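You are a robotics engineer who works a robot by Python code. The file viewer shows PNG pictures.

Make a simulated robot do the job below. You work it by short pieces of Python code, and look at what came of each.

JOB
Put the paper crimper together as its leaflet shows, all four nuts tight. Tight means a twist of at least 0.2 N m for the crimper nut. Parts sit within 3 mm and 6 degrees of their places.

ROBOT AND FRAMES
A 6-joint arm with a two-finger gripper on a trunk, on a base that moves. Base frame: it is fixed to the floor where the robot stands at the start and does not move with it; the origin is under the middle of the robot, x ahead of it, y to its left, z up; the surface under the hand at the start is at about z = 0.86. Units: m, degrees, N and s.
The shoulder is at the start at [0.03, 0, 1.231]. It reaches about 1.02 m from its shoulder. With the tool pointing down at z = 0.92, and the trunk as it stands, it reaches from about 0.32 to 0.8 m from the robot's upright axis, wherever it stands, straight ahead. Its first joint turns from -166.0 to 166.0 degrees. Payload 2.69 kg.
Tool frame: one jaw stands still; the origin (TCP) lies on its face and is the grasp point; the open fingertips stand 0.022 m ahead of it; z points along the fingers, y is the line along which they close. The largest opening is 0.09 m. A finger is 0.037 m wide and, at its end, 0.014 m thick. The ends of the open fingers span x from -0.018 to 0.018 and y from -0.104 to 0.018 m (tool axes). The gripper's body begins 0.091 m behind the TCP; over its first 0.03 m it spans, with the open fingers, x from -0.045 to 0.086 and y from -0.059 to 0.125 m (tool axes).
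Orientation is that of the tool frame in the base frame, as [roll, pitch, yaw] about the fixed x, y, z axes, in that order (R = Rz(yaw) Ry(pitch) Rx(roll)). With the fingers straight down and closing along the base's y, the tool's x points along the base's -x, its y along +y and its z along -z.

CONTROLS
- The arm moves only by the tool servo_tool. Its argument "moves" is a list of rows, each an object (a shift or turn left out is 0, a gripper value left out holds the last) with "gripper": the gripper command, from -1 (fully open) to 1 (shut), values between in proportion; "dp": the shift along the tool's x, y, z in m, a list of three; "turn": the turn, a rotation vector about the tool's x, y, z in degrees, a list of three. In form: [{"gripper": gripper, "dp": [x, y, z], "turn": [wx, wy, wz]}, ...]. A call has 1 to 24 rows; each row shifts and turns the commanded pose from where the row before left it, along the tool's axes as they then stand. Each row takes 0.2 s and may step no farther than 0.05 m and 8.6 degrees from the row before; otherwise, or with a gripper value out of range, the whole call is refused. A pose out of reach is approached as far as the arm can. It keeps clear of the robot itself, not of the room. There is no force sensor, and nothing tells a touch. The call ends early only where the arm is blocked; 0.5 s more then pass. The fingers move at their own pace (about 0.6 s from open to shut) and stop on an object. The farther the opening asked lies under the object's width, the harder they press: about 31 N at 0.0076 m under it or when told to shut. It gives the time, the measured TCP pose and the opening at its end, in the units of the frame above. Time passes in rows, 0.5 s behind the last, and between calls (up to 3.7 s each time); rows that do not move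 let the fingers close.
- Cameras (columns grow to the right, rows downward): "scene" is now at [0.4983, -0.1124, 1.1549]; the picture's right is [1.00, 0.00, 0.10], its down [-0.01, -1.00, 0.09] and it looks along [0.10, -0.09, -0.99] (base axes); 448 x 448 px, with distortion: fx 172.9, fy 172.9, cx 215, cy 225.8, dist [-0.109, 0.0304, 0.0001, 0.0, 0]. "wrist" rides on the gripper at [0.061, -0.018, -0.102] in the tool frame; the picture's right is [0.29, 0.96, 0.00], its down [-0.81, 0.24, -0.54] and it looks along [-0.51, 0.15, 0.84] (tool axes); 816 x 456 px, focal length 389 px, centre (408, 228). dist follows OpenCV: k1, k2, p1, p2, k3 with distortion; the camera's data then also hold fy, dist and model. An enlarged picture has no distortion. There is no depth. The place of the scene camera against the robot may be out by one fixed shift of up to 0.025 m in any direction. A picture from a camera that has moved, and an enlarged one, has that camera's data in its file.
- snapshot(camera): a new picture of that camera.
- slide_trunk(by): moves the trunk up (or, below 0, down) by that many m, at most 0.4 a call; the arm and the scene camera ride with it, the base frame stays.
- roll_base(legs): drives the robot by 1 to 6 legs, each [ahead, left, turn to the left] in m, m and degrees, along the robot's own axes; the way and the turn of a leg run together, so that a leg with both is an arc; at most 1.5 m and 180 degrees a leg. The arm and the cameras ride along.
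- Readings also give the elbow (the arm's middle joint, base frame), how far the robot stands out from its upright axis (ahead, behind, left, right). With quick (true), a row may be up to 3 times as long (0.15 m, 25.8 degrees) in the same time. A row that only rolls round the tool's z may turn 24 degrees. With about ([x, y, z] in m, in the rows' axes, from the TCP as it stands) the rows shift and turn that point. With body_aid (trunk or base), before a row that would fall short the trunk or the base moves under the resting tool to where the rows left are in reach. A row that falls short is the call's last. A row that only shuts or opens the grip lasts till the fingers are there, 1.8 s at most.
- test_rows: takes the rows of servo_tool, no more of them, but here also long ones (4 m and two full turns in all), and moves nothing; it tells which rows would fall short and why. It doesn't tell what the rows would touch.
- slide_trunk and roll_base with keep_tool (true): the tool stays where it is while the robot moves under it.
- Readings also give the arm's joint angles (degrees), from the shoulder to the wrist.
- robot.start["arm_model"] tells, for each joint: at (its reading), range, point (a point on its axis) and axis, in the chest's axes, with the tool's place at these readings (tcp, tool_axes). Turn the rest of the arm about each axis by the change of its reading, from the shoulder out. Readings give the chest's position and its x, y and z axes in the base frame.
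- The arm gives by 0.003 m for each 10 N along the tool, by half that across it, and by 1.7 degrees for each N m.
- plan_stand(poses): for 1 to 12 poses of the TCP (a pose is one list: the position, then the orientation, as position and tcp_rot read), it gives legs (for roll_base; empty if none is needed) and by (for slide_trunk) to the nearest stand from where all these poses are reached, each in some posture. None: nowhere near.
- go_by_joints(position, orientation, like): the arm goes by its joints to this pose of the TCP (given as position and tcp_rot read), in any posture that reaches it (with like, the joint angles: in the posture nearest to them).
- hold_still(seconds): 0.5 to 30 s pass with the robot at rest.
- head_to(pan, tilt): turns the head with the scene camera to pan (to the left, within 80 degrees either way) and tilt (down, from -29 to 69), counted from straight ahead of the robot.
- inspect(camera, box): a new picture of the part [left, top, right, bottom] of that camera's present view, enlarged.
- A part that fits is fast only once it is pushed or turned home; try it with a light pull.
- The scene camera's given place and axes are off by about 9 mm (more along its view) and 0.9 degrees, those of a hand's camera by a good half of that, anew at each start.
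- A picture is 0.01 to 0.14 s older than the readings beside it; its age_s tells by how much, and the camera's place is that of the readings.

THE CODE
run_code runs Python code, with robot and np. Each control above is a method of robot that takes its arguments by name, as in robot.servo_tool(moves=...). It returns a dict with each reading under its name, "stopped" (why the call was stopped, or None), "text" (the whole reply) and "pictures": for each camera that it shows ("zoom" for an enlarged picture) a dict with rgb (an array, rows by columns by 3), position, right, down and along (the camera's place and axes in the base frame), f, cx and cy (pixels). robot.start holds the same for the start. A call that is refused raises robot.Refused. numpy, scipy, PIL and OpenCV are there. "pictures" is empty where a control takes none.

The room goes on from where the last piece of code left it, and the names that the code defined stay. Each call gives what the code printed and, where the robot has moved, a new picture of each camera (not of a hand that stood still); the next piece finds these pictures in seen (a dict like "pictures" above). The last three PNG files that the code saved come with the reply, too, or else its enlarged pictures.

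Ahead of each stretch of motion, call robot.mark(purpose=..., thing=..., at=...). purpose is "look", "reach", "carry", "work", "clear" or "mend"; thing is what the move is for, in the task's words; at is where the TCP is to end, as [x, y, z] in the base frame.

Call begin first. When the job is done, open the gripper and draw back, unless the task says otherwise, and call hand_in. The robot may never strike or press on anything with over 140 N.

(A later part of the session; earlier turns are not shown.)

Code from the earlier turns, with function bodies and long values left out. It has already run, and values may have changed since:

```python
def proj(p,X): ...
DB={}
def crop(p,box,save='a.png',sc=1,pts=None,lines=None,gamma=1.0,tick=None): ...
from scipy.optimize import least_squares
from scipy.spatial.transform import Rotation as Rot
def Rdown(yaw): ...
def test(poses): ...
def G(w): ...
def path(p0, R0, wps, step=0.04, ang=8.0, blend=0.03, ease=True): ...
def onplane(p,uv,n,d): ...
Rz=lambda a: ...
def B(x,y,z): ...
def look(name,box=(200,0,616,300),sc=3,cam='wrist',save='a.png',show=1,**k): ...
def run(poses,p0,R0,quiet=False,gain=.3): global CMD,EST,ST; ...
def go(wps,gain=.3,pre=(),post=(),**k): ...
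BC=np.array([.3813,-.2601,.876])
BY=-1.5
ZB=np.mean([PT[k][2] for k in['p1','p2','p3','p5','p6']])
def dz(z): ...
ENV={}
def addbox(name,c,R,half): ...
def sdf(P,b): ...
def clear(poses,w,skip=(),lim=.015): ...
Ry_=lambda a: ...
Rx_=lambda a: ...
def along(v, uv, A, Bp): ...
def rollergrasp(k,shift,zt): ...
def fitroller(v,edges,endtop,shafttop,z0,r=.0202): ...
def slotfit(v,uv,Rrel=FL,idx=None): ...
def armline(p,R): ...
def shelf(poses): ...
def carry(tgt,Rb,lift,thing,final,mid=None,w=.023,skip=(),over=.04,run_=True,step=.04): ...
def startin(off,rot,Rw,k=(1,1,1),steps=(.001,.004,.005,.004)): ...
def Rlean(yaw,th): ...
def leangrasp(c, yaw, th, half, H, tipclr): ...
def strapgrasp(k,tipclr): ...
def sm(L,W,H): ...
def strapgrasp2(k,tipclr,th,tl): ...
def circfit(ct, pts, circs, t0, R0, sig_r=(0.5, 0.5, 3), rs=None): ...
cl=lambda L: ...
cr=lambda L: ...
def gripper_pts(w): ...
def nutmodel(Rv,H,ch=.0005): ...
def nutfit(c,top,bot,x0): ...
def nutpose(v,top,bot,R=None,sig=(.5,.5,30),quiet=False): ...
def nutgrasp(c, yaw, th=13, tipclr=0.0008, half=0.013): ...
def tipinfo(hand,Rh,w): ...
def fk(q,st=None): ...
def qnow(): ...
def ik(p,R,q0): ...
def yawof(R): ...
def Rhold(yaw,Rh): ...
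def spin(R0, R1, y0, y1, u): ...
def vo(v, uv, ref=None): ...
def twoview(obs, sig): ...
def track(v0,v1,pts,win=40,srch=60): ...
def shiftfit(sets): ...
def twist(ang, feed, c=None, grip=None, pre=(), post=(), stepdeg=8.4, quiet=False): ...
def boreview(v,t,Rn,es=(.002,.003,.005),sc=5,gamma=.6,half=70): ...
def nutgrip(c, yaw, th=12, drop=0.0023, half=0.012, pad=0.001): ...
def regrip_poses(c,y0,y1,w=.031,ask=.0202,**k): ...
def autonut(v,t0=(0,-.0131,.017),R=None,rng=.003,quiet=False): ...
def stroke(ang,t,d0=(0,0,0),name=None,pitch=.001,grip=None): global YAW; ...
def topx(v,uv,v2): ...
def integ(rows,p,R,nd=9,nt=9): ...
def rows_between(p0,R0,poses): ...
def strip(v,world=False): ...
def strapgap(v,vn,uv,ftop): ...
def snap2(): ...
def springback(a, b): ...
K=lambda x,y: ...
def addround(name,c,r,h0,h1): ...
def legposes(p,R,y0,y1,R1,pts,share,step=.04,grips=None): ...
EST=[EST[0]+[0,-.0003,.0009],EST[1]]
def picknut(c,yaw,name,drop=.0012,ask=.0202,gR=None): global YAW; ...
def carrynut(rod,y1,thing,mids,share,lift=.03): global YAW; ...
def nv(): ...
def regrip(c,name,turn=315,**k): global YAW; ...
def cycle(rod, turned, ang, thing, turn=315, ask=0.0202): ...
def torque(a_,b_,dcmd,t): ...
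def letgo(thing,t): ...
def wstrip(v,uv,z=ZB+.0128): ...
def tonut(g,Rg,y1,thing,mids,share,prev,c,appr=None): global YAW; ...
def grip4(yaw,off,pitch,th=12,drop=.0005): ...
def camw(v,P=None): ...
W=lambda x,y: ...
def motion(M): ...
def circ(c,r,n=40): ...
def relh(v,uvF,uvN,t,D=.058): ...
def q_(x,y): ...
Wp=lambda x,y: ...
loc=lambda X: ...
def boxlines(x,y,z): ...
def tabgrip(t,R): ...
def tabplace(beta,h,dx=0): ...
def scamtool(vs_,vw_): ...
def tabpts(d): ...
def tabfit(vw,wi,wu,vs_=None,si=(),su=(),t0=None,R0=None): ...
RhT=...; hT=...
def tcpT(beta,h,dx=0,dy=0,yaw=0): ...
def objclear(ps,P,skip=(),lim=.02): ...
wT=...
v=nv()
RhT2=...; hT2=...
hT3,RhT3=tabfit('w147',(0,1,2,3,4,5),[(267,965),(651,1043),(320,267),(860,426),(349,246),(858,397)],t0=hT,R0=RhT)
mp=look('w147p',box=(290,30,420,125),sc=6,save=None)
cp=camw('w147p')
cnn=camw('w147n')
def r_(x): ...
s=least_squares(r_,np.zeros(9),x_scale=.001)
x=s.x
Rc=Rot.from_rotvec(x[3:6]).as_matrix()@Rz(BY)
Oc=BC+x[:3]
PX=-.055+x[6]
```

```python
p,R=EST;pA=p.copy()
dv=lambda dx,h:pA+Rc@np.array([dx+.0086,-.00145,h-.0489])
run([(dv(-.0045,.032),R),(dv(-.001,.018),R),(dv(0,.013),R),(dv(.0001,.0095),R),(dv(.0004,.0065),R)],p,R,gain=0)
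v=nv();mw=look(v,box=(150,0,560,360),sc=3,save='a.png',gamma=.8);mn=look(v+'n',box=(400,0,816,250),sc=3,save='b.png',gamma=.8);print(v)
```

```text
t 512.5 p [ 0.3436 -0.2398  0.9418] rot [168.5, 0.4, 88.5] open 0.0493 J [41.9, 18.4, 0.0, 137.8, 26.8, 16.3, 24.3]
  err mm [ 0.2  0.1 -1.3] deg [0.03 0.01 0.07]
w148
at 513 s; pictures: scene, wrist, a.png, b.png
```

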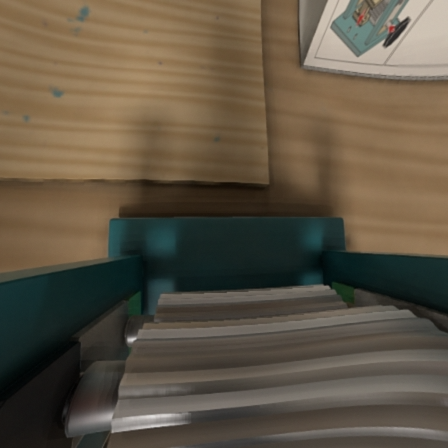

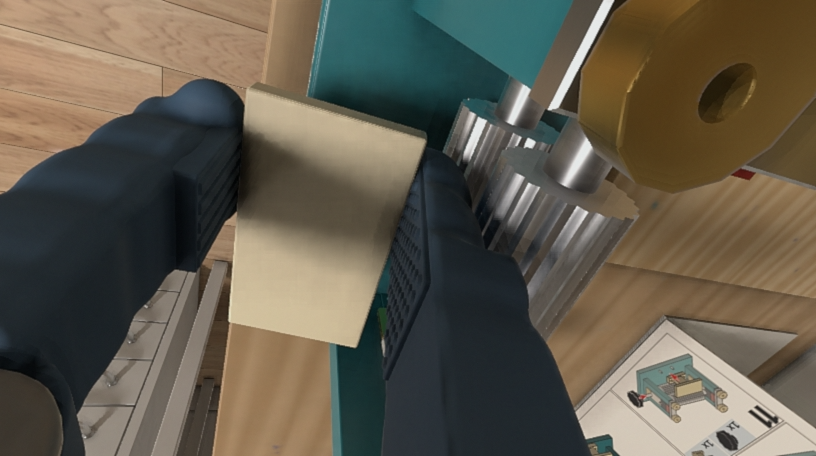

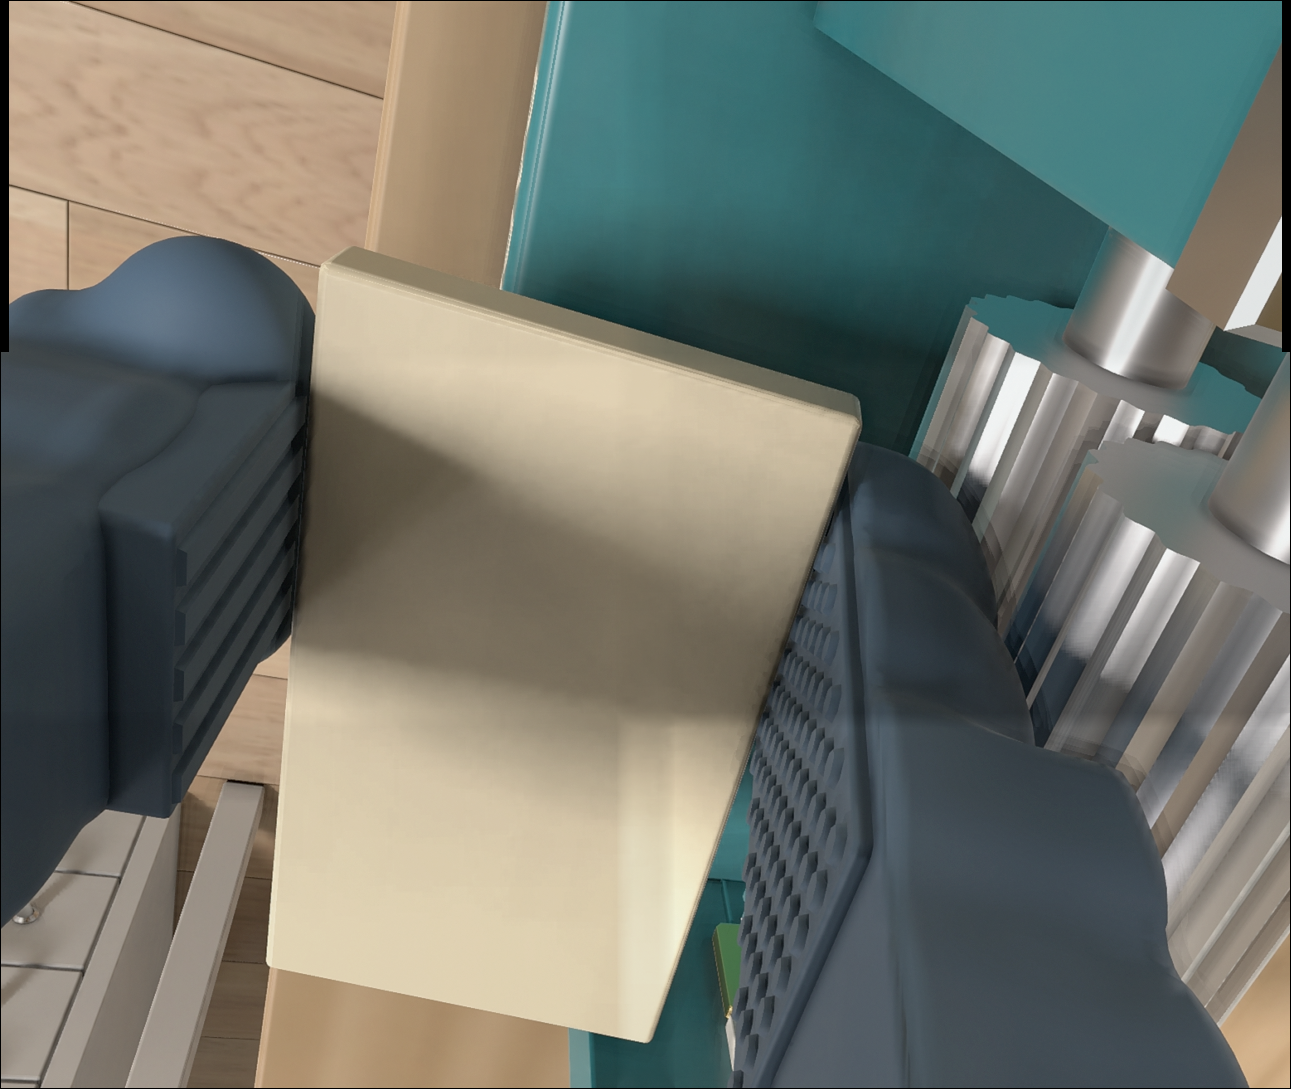

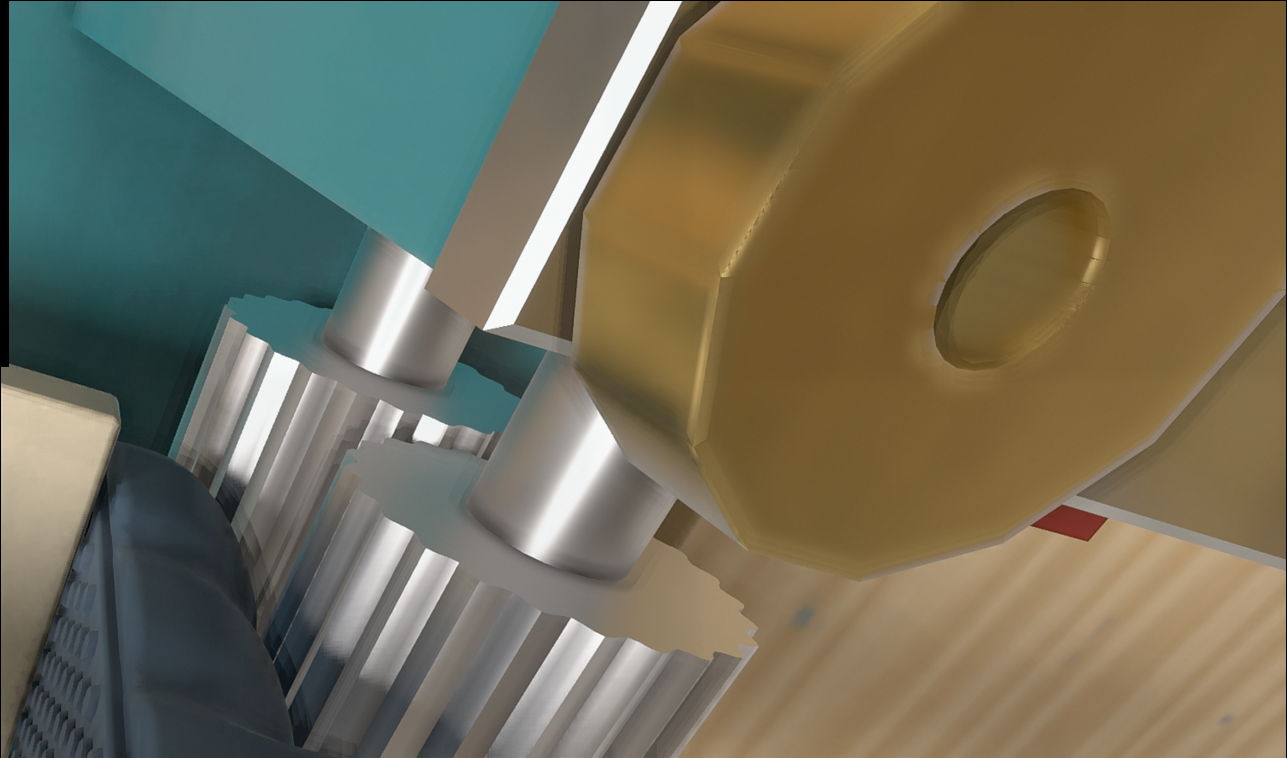

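```python
p,R=EST;q=dv(.0006,.003);ax=-R[:,2]
if run([(q,R),(q,R)],p,R,gain=0):
    robot.mark(purpose='clear',thing='feed table',at=(q+ax*.027).tolist())
    run([(q,R,G(.060)),(q+ax*.006,R),(q+ax*.014,R),(q+ax*.021,R),(q+ax*.027,R)],q,R,gain=0)
v=nv();mw=look(v,box=(150,0,560,360),sc=3,save='a.png',gamma=.8);print(v)
```

```text
t 513.2 p [ 0.3429 -0.2404  0.9417] rot [168.7, 0.3, 88.5] open 0.0493 J [41.9, 18.8, 0.0, 137.5, 26.6, 16.4, 24.4]
  err mm [-0.8 -0.5  2.1] deg [0.13 0.21 0.07]
t 514.8 p [ 0.337  -0.2394  0.9649] rot [168.7, 0.3, 88.5] open 0.0606 J [42.4, 14.8, 0.0, 137.6, 21.9, 20.1, 29.0]
  err mm [-1.3  0.2 -1.2] deg [0.13 0.21 0.07]
w149
at 515 s; pictures: scene, wrist, a.png
```

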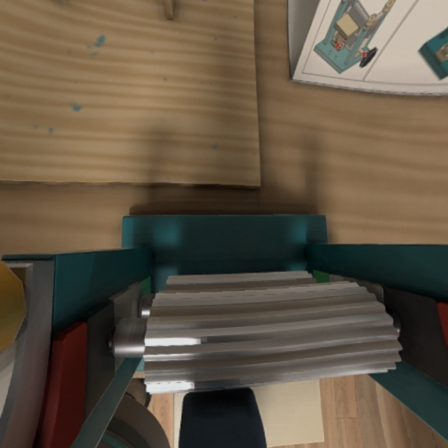

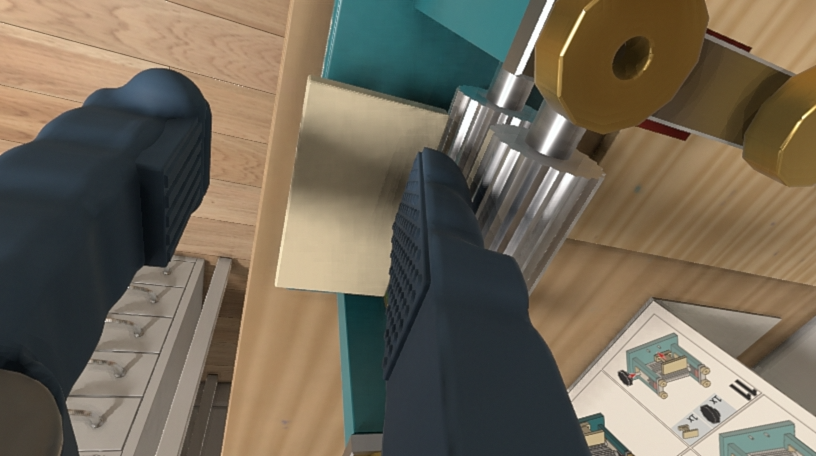

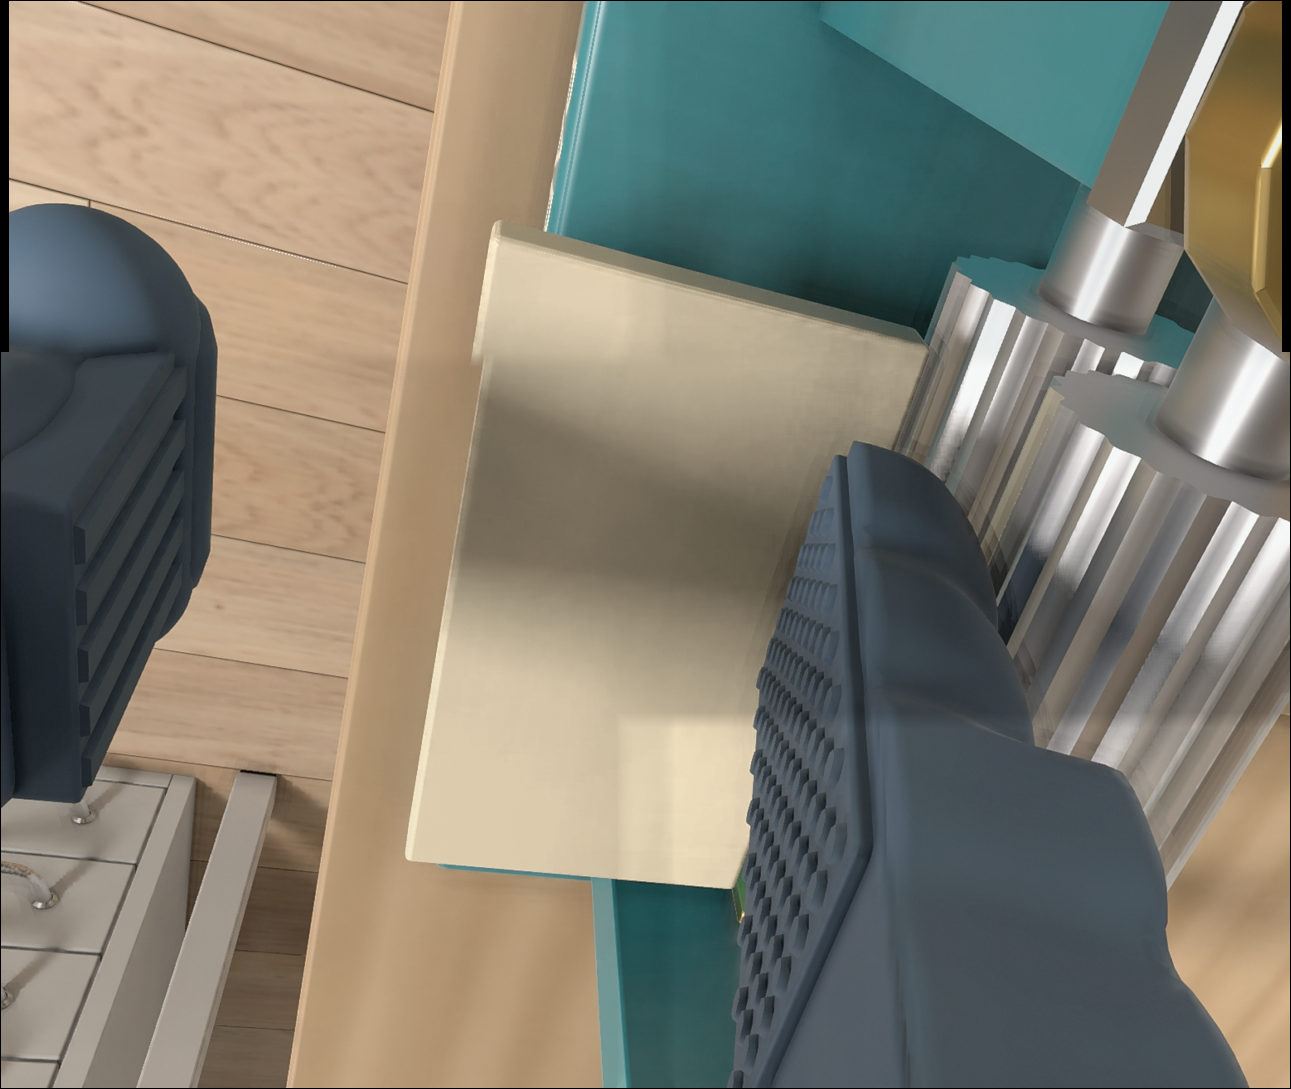

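```python
v=nv();mw=look(v,box=(250,30,480,320),sc=4,save='a.png',gamma=.9);mn=look(v+'n',box=(490,0,816,200),sc=4,save='b.png',gamma=.8);print(v)
```

```text
w150
at 515 s; pictures: a.png, b.png
```

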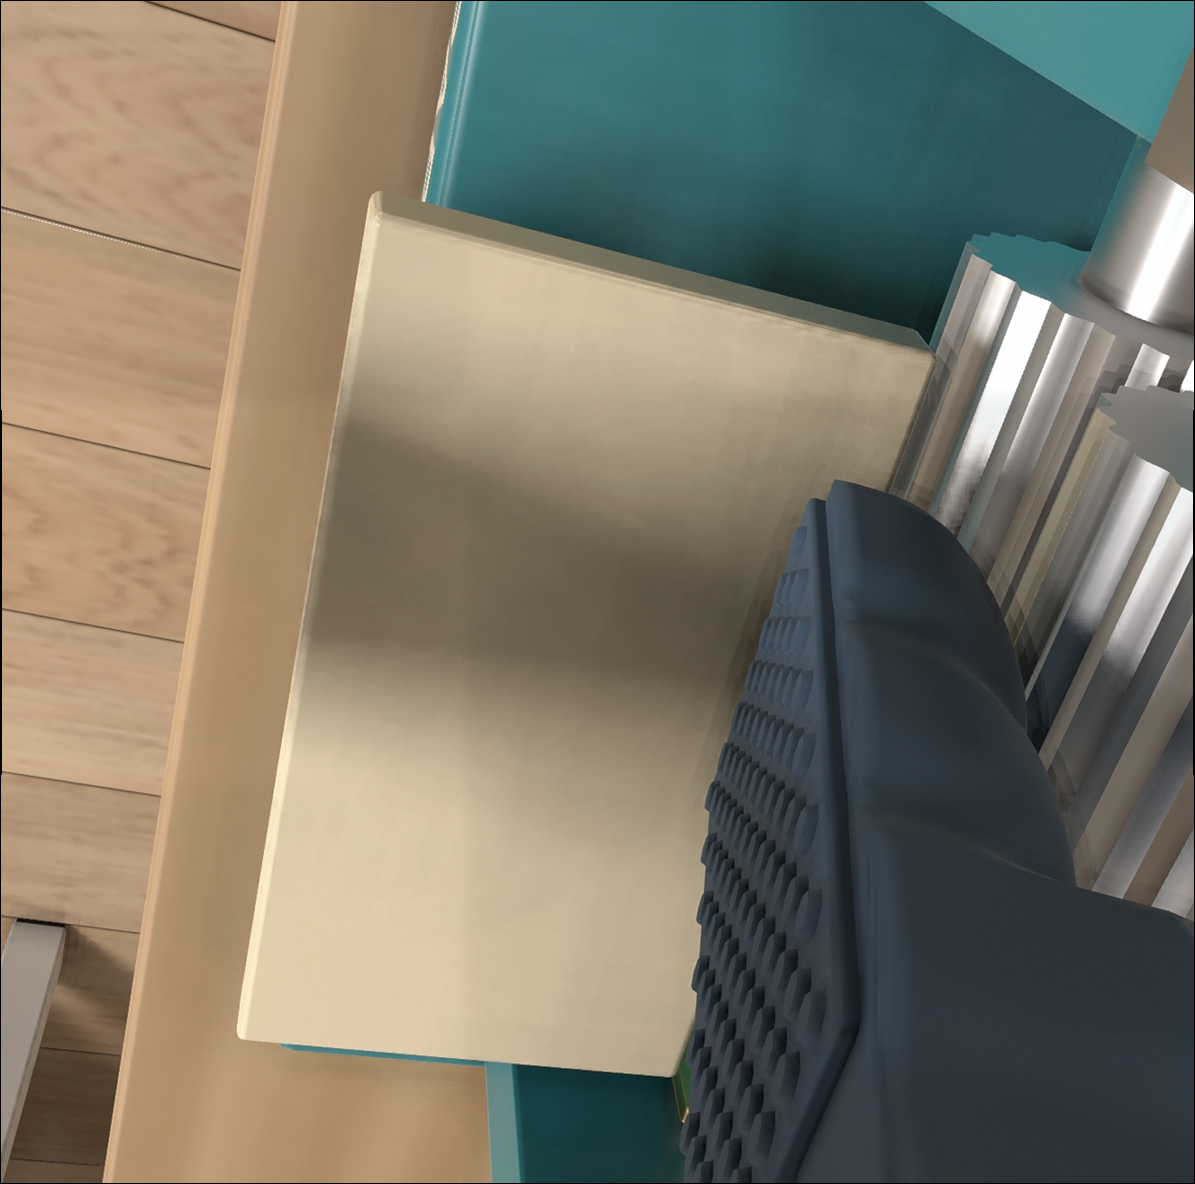

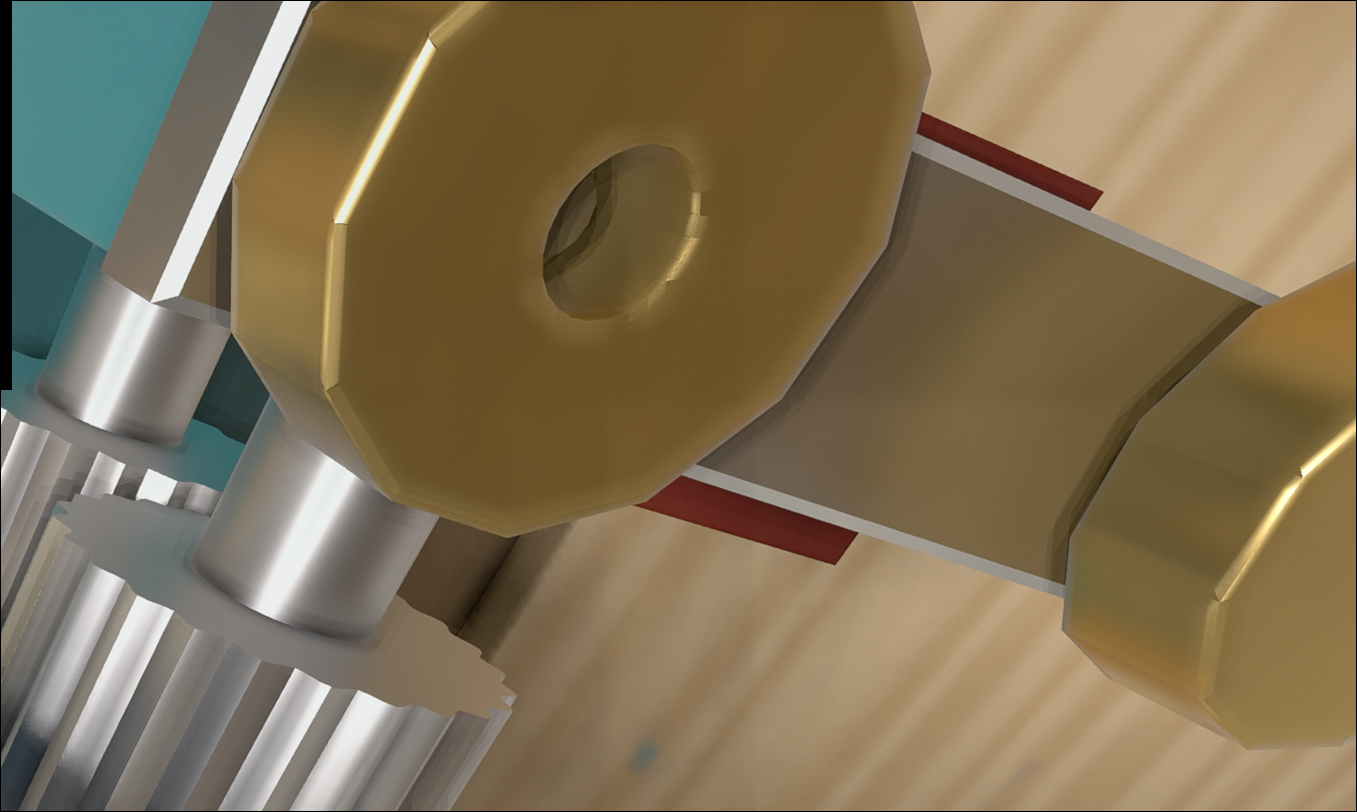

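```python
# hand pose from features matched with w147n / w147p (crimper frame Oc,Rc)
PA=(pA,EST[1]);c0=camw('w147n',PA);c1=camw('w150n');up=Rc[:,2]
pl=lambda c,uv,h:onplane(c,uv,up,up@(Oc+up*h))
prs=[((386,190),(622,232),.126),((160,181),(340,222),.1255),((225,38),(431,39),.1255),((160,314),(330,388),.1255),((838,166),(1103,192),.105),((631,488),(836,565),.105),((917,503),(1218,599),.1255),((977,398),(1302,474),.1255),((26,252),(151,302),.1125)]
PP=np.array([pl(c0,u0,h) for u0,u1,h in prs]);U=np.array([u1 for u0,u1,h in prs],float)
cwn=camw('w150')
def r_(x):
    o=list(((proj(c1,PP+x)-U)/3).ravel())
    for uv in ((479,5),(443,195)):
        P=onplane(cwn,uv,up,up@(Oc+x-up*.0003));o.append(((Rc.T@(P-Oc-x))[0]+.0697)/.0003)
    return o
s=least_squares(r_,np.zeros(3),x_scale=.001,loss='soft_l1');print(np.round(s.x*1e3,2),np.round(s.fun,1));Oc2=Oc+s.x
t0=EST[1].T@(Oc2+Rc@[PX,0,0]-EST[0]);R0=EST[1].T@Rc
tt_,Rt_=tabfit('w150',(0,1,2,3,4,5),[(240,1038),(674,1077),(378,217),(934,356),(374,191),(916,331)],t0=t0,R0=R0)
print('table foot in crimper',np.round(Rc.T@(EST[0]+EST[1]@tt_-Oc2)*1e3,2),np.round(Rot.from_matrix(Rc.T@EST[1]@Rt_).as_euler('xyz',degrees=True),2),'peg x',PX)
print('tip',np.round(Rc.T@(EST[0]+EST[1]@[0,0,.0225]-Oc2)*1e3,1))
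```

```text
[ 0.47 -0.28 -0.41] [-0.1  0.1  0.2 -0.   0.3  0.5  0.7 -0.6 -0.4 -0.2 -0.5 -0.5 -0.2  0.1  0.2  0.9  0.2 -0.3  1.1  0.8]
t [-21.05 -27.3   83.11] rot [-0.4   0.48 -0.09] sh [0. 0. 0.] [ 0.4  0.8  0.2 -1.  -2.7 -1.7  1.5  1.9  2.6  0.3 -2.2 -0.3  0.   0.   0.  -0.3  0.4 -0.1]
table foot in crimper [-56.19  -0.41   2.94] [-0.4   0.48 -0.09] peg x -0.05624670250807131
tip [-41.1  20.8  67.6]
at 515 s; pictures: none, as the robot has not moved
```

```python
p,R=EST;tip=lambda x_,y_,z_:Oc2+Rc@np.array([x_,y_,z_])-R@[0,0,.0225]
ps=[(tip(-.052,.006,.064),R),(tip(-.056,.002,.058),R),(tip(-.056,.002,.054),R),(tip(-.056,.002,.0505),R),(tip(-.056,.002,.0505),R)]
robot.mark(purpose='work',thing='feed table',at=ps[-1][0].tolist())
run(ps,p,R,gain=0)
v=nv();mw=look(v,box=(250,30,540,400),sc=3,save='a.png',gamma=.9);mn=look(v+'n',box=(490,0,816,260),sc=4,save='b.png',gamma=.8);print(v)
```

```text
t 516.3 p [ 0.3226 -0.259   0.9536] rot [168.4, 0.1, 88.5] open 0.0606 J [46.5, 17.0, 0.0, 137.6, 26.0, 18.7, 20.7]
  err mm [-0.4 -0.9  4.6] deg [ 0.33 -0.1   0.07]
w151
at 516 s; pictures: scene, wrist, a.png, b.png
```

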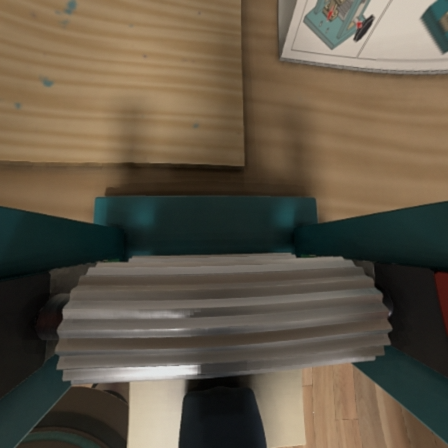

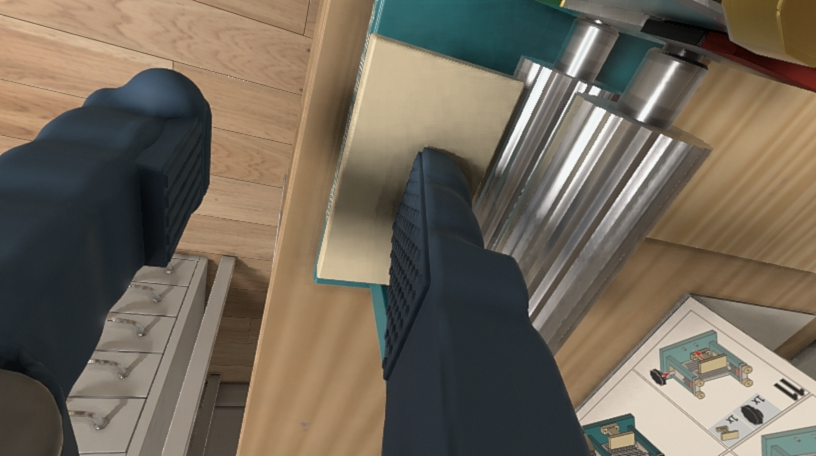

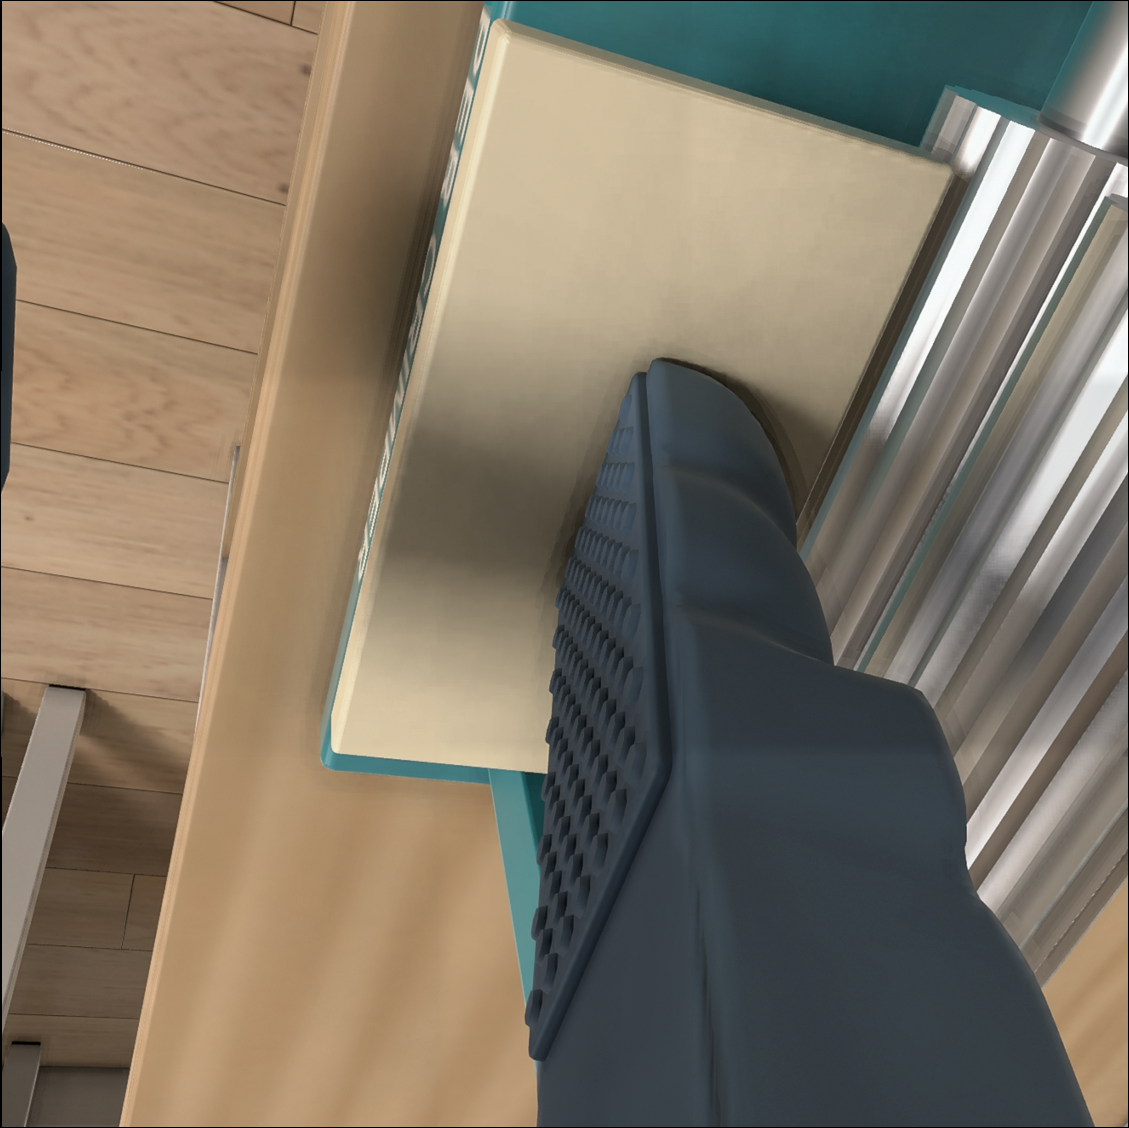

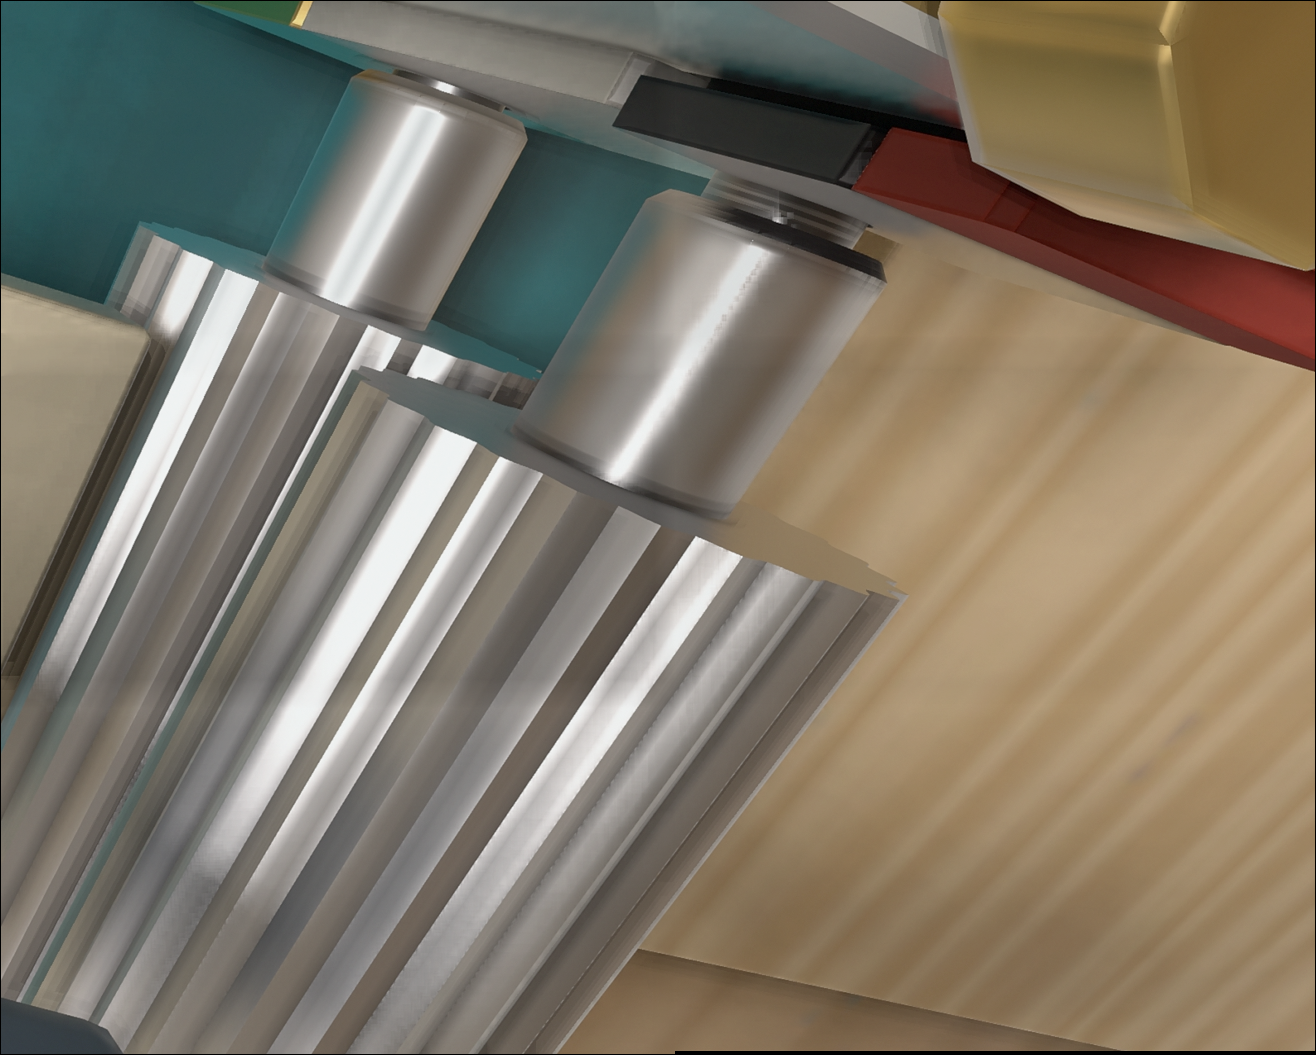

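```python
addbox('feedtop',B(-.052,0,.051),Rz(BY),(.025,.045,.004));addbox('feedfoot',B(-.056,0,.024),Rz(BY),(.012,.03,.024))
KC=np.array([.7505,.0618,ZB+.023]);AL=30;psi=-17.2
def knobgrip(c,psi,al=AL,hk=(.004,-.0278,.007)):
    R_=Rz(psi)@Ry_(-al)@Rdown(0);return c-R_@np.array(hk),R_
g,Rg=knobgrip(KC,psi);app=g+Rg@[0,.006,-.035]
p,R=EST;e=p-R[:,2]*.03
mid1=np.array([.385,-.14,1.052]);Rm=spin(R,Rg,-91.5,psi,.15)
w1=[(e,R),(np.array([.322,-.235,1.05]),spin(R,Rg,-91.5,psi,.04),.072),(mid1,Rm)]
w2=[(np.array([.62,.035,1.0]),spin(R,Rg,-91.5,psi,.85)),(app+Rg@[0,0,-.03],Rg),(app,Rg)]
ps1=path(p,R,w1,blend=.03);ps2=path(mid1,Rm,w2,blend=.03)
print(clear(ps1[1:],.072,skip=('bench',),lim=.025),len(ps1));print(clear(ps2+[(g,Rg)],.072,skip=('bench',),lim=.025),len(ps2),shelf(ps2+[(g,Rg)]))
# placing pose
axis_t=Rg.T@[0,0,-1.];print('hub direction in tool',axis_t)
Rk=Rz(BY-90)@Ry_(90-AL)@Rdown(0);print(Rk@axis_t,Rk[:,2],Rk[:,1])
gk=B(0,-.1215,.035)-Rk@[.004,-.0278,.007];print(gk,clear([(gk,Rk)],.056,lim=.04))
print(test(ps1[1::2]+ps2[1::2]+[(g,Rg)]+[(g+[-.05,0,.1],Rg),(np.array([.5,-.3,1.08]),spin(Rg,Rk,psi,-91.5,.6)),(gk+[0,-.05,.06],Rk),(gk+[0,-.04,0],Rk),(gk,Rk)]))
print(ENV['leaflet'],ENV['bench'])
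```

```text
7
knobb-fixed -0.4@13; knobc-fixed -0.4@13; board-fixed 2.3@13; knoba-fixed 6.0@13; knobc-moving 13.5@13; knobb-moving 13.5@13; board-moving 14.5@13; knoba-moving 16.1@13 13 shelf 158@11
hub direction in tool [0.5   0.    0.866]
[ 0.0262  0.9997 -0.    ] [ 0.0227  0.8657 -0.5   ] [ 0.9997 -0.0262  0.    ]
[ 0.4057 -0.3903  0.911 ] frameR-fixed 12.8@0; whiteR-fixed 15.8@0; brassR-fixed 16.6@0; rodRF-fixed 17.8@0; bench-fixed 19.8@0; plate-fixed 20.6@0; whiteR-moving 21.9@0; frameR-moving 22.4@0; shaft1-fixed 22.8@0; shaft1-moving 23.2@0; brassR-moving 24.2@0; bench-moving 25.3@0; rodRN-moving 27.4@0; plate-moving 31.7@0; blackR-fixed 36.8@0; blackR-moving 36.9@0; shaft2-fixed 37.3@0; shaft2-moving 37.6@0
every row is in reach
(array([ 0.6819, -0.5685,  0.9941]), array([[ 0.5059, -0.0685,  0.8599],
       [-0.0342, -0.9976, -0.0594],
       [ 0.8619,  0.0006, -0.507 ]]), array([0.1507, 0.2131, 0.003 ])) (array([0.6  , 0.   , 0.814]), array([[ 0.9986,  0.0523,  0.    ],
       [-0.0523,  0.9986, -0.    ],
       [-0.    ,  0.    ,  1.    ]]), array([0.29, 1.  , 0.05]))
at 516 s; pictures: scene, wrist
```

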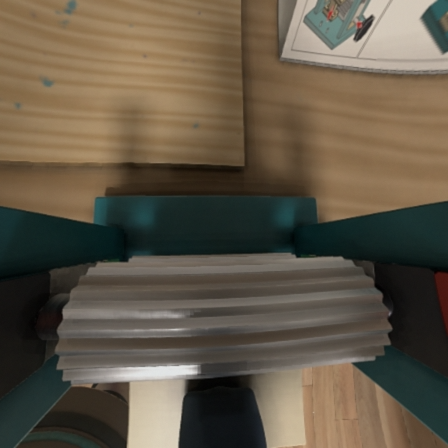

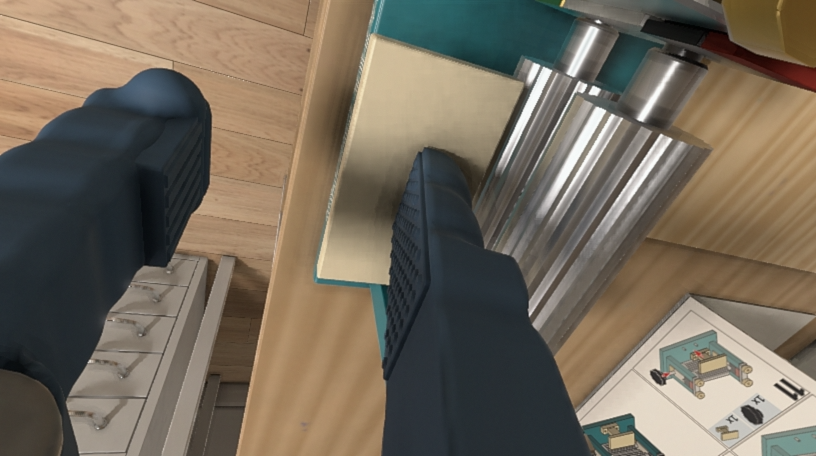

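```python
robot.mark(purpose='clear',thing='feed table',at=mid1.tolist())
go(w1,blend=.03)
v=nv();cw=camw(v) if v in DB else None
m0=dict(f=389,cx=408,cy=228,rgb=np.zeros((456,816,3),np.uint8));DB['_full']=m0
uv=proj(camw('_full'),B(-.056,.03,.01))[0];print(uv)
mw=look(v,box=(int(uv[0]-62),int(uv[1]-45),int(uv[0]+62),int(uv[1]+85)),sc=6,save=None);crop(v,[0,0,mw['rgb'].shape[1],mw['rgb'].shape[0]],'a.png',1.5,gamma=.8);print(v)
```

```text
t 518.2 p [ 0.384  -0.1414  1.0514] rot [170.4, 4.8, 99.2] open 0.0724 J [22.3, 1.8, 0.0, 135.7, 2.0, 31.6, 56.4]
  err mm [-1.  -1.4 -0.6] deg [ 0.02  0.25 -0.02]
[240.8123 139.0681]
w152
at 518 s; pictures: scene, wrist, a.png
```

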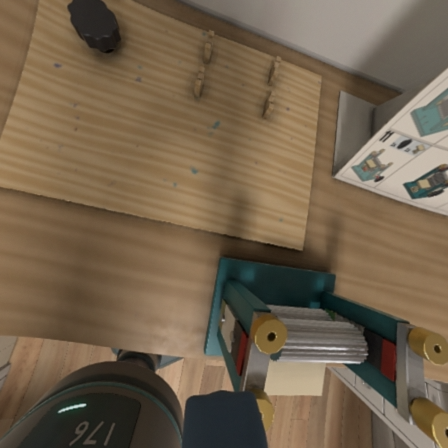

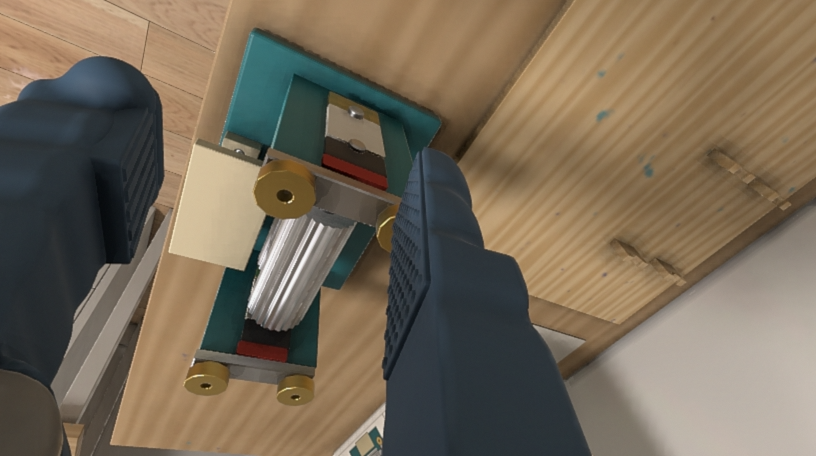

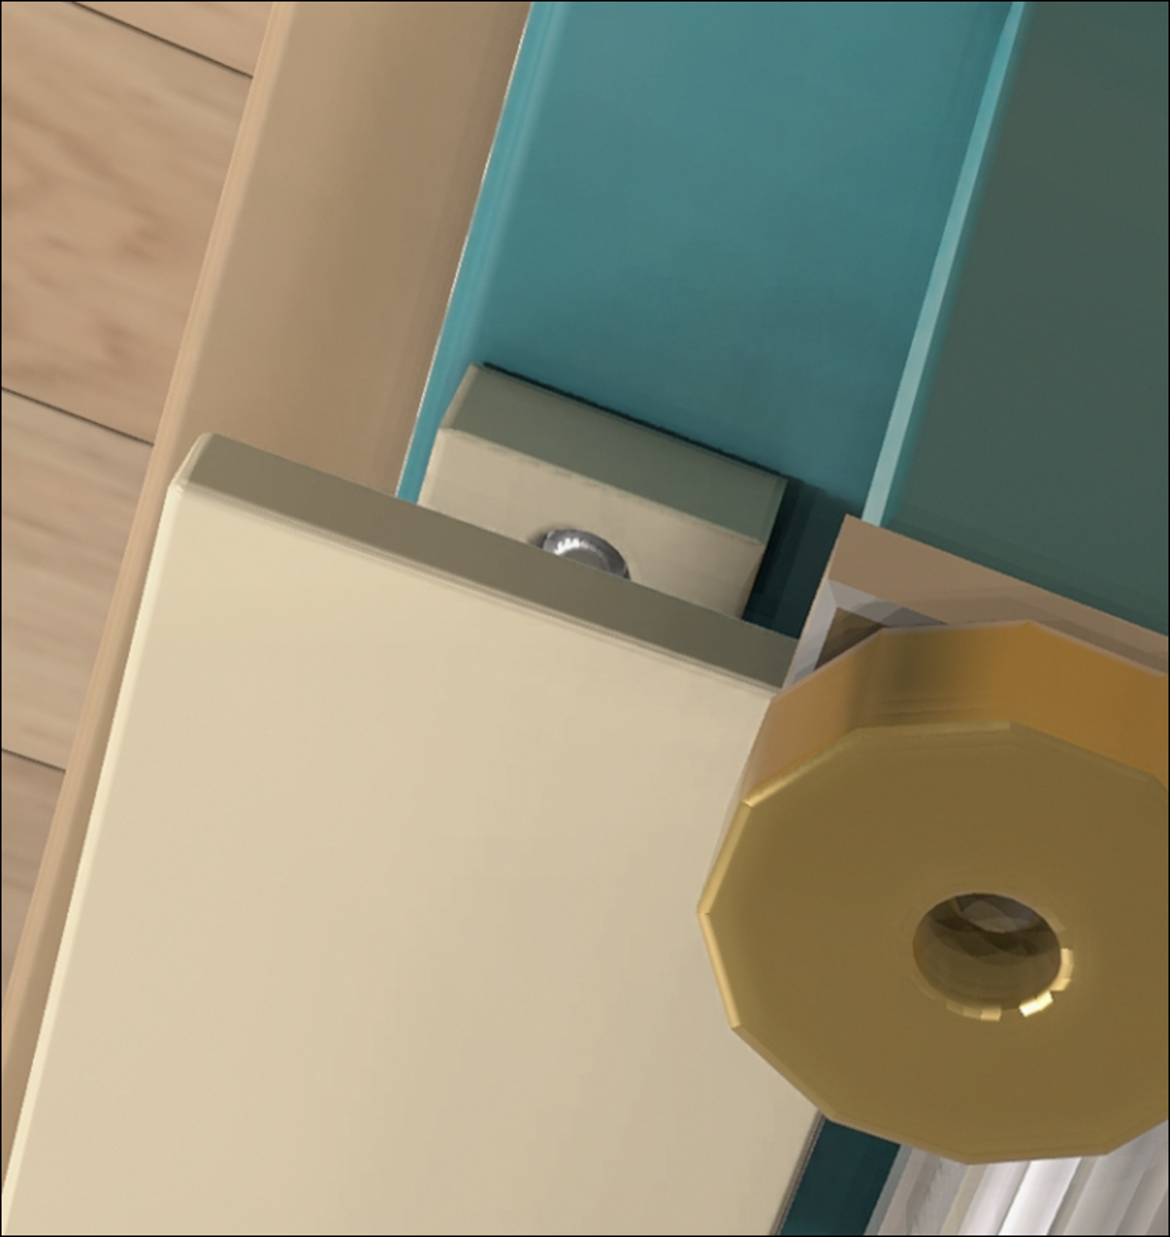

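```python
robot.mark(purpose='reach',thing='knob',at=g.tolist())
go(w2,blend=.03);YAW=psi
v=nv();mw=look(v,box=(170,60,460,330),sc=4,save=None);ms=look('s'+v[1:],box=(110,300,330,448),sc=6,cam='scene',save=None);print(v)
def lobes(z,ph=18.8,r=.029): return np.array([[r*np.cos(t_),r*np.sin(t_),z] for t_ in np.radians(ph+36*np.arange(10))])
cw=camw(v);crop(v,[0,0,mw['rgb'].shape[1],mw['rgb'].shape[0]],'a.png',1,pts=proj(cw,KC+lobes(.007)),gamma=.55)
crop('s'+v[1:],[0,0,ms['rgb'].shape[1],ms['rgb'].shape[0]],'b.png',1,gamma=.55)
```

```text
t 521.9 p [0.7445 0.0993 0.9337] rot [179.9, 29.9, 162.8] open 0.0724 J [-12.6, 46.4, 0.0, 89.3, -40.5, 22.5, 64.7]
  err mm [0.8 0.  1.7] deg [0.11 0.07 0.05]
w153
at 522 s; pictures: scene, wrist, a.png, b.png
```

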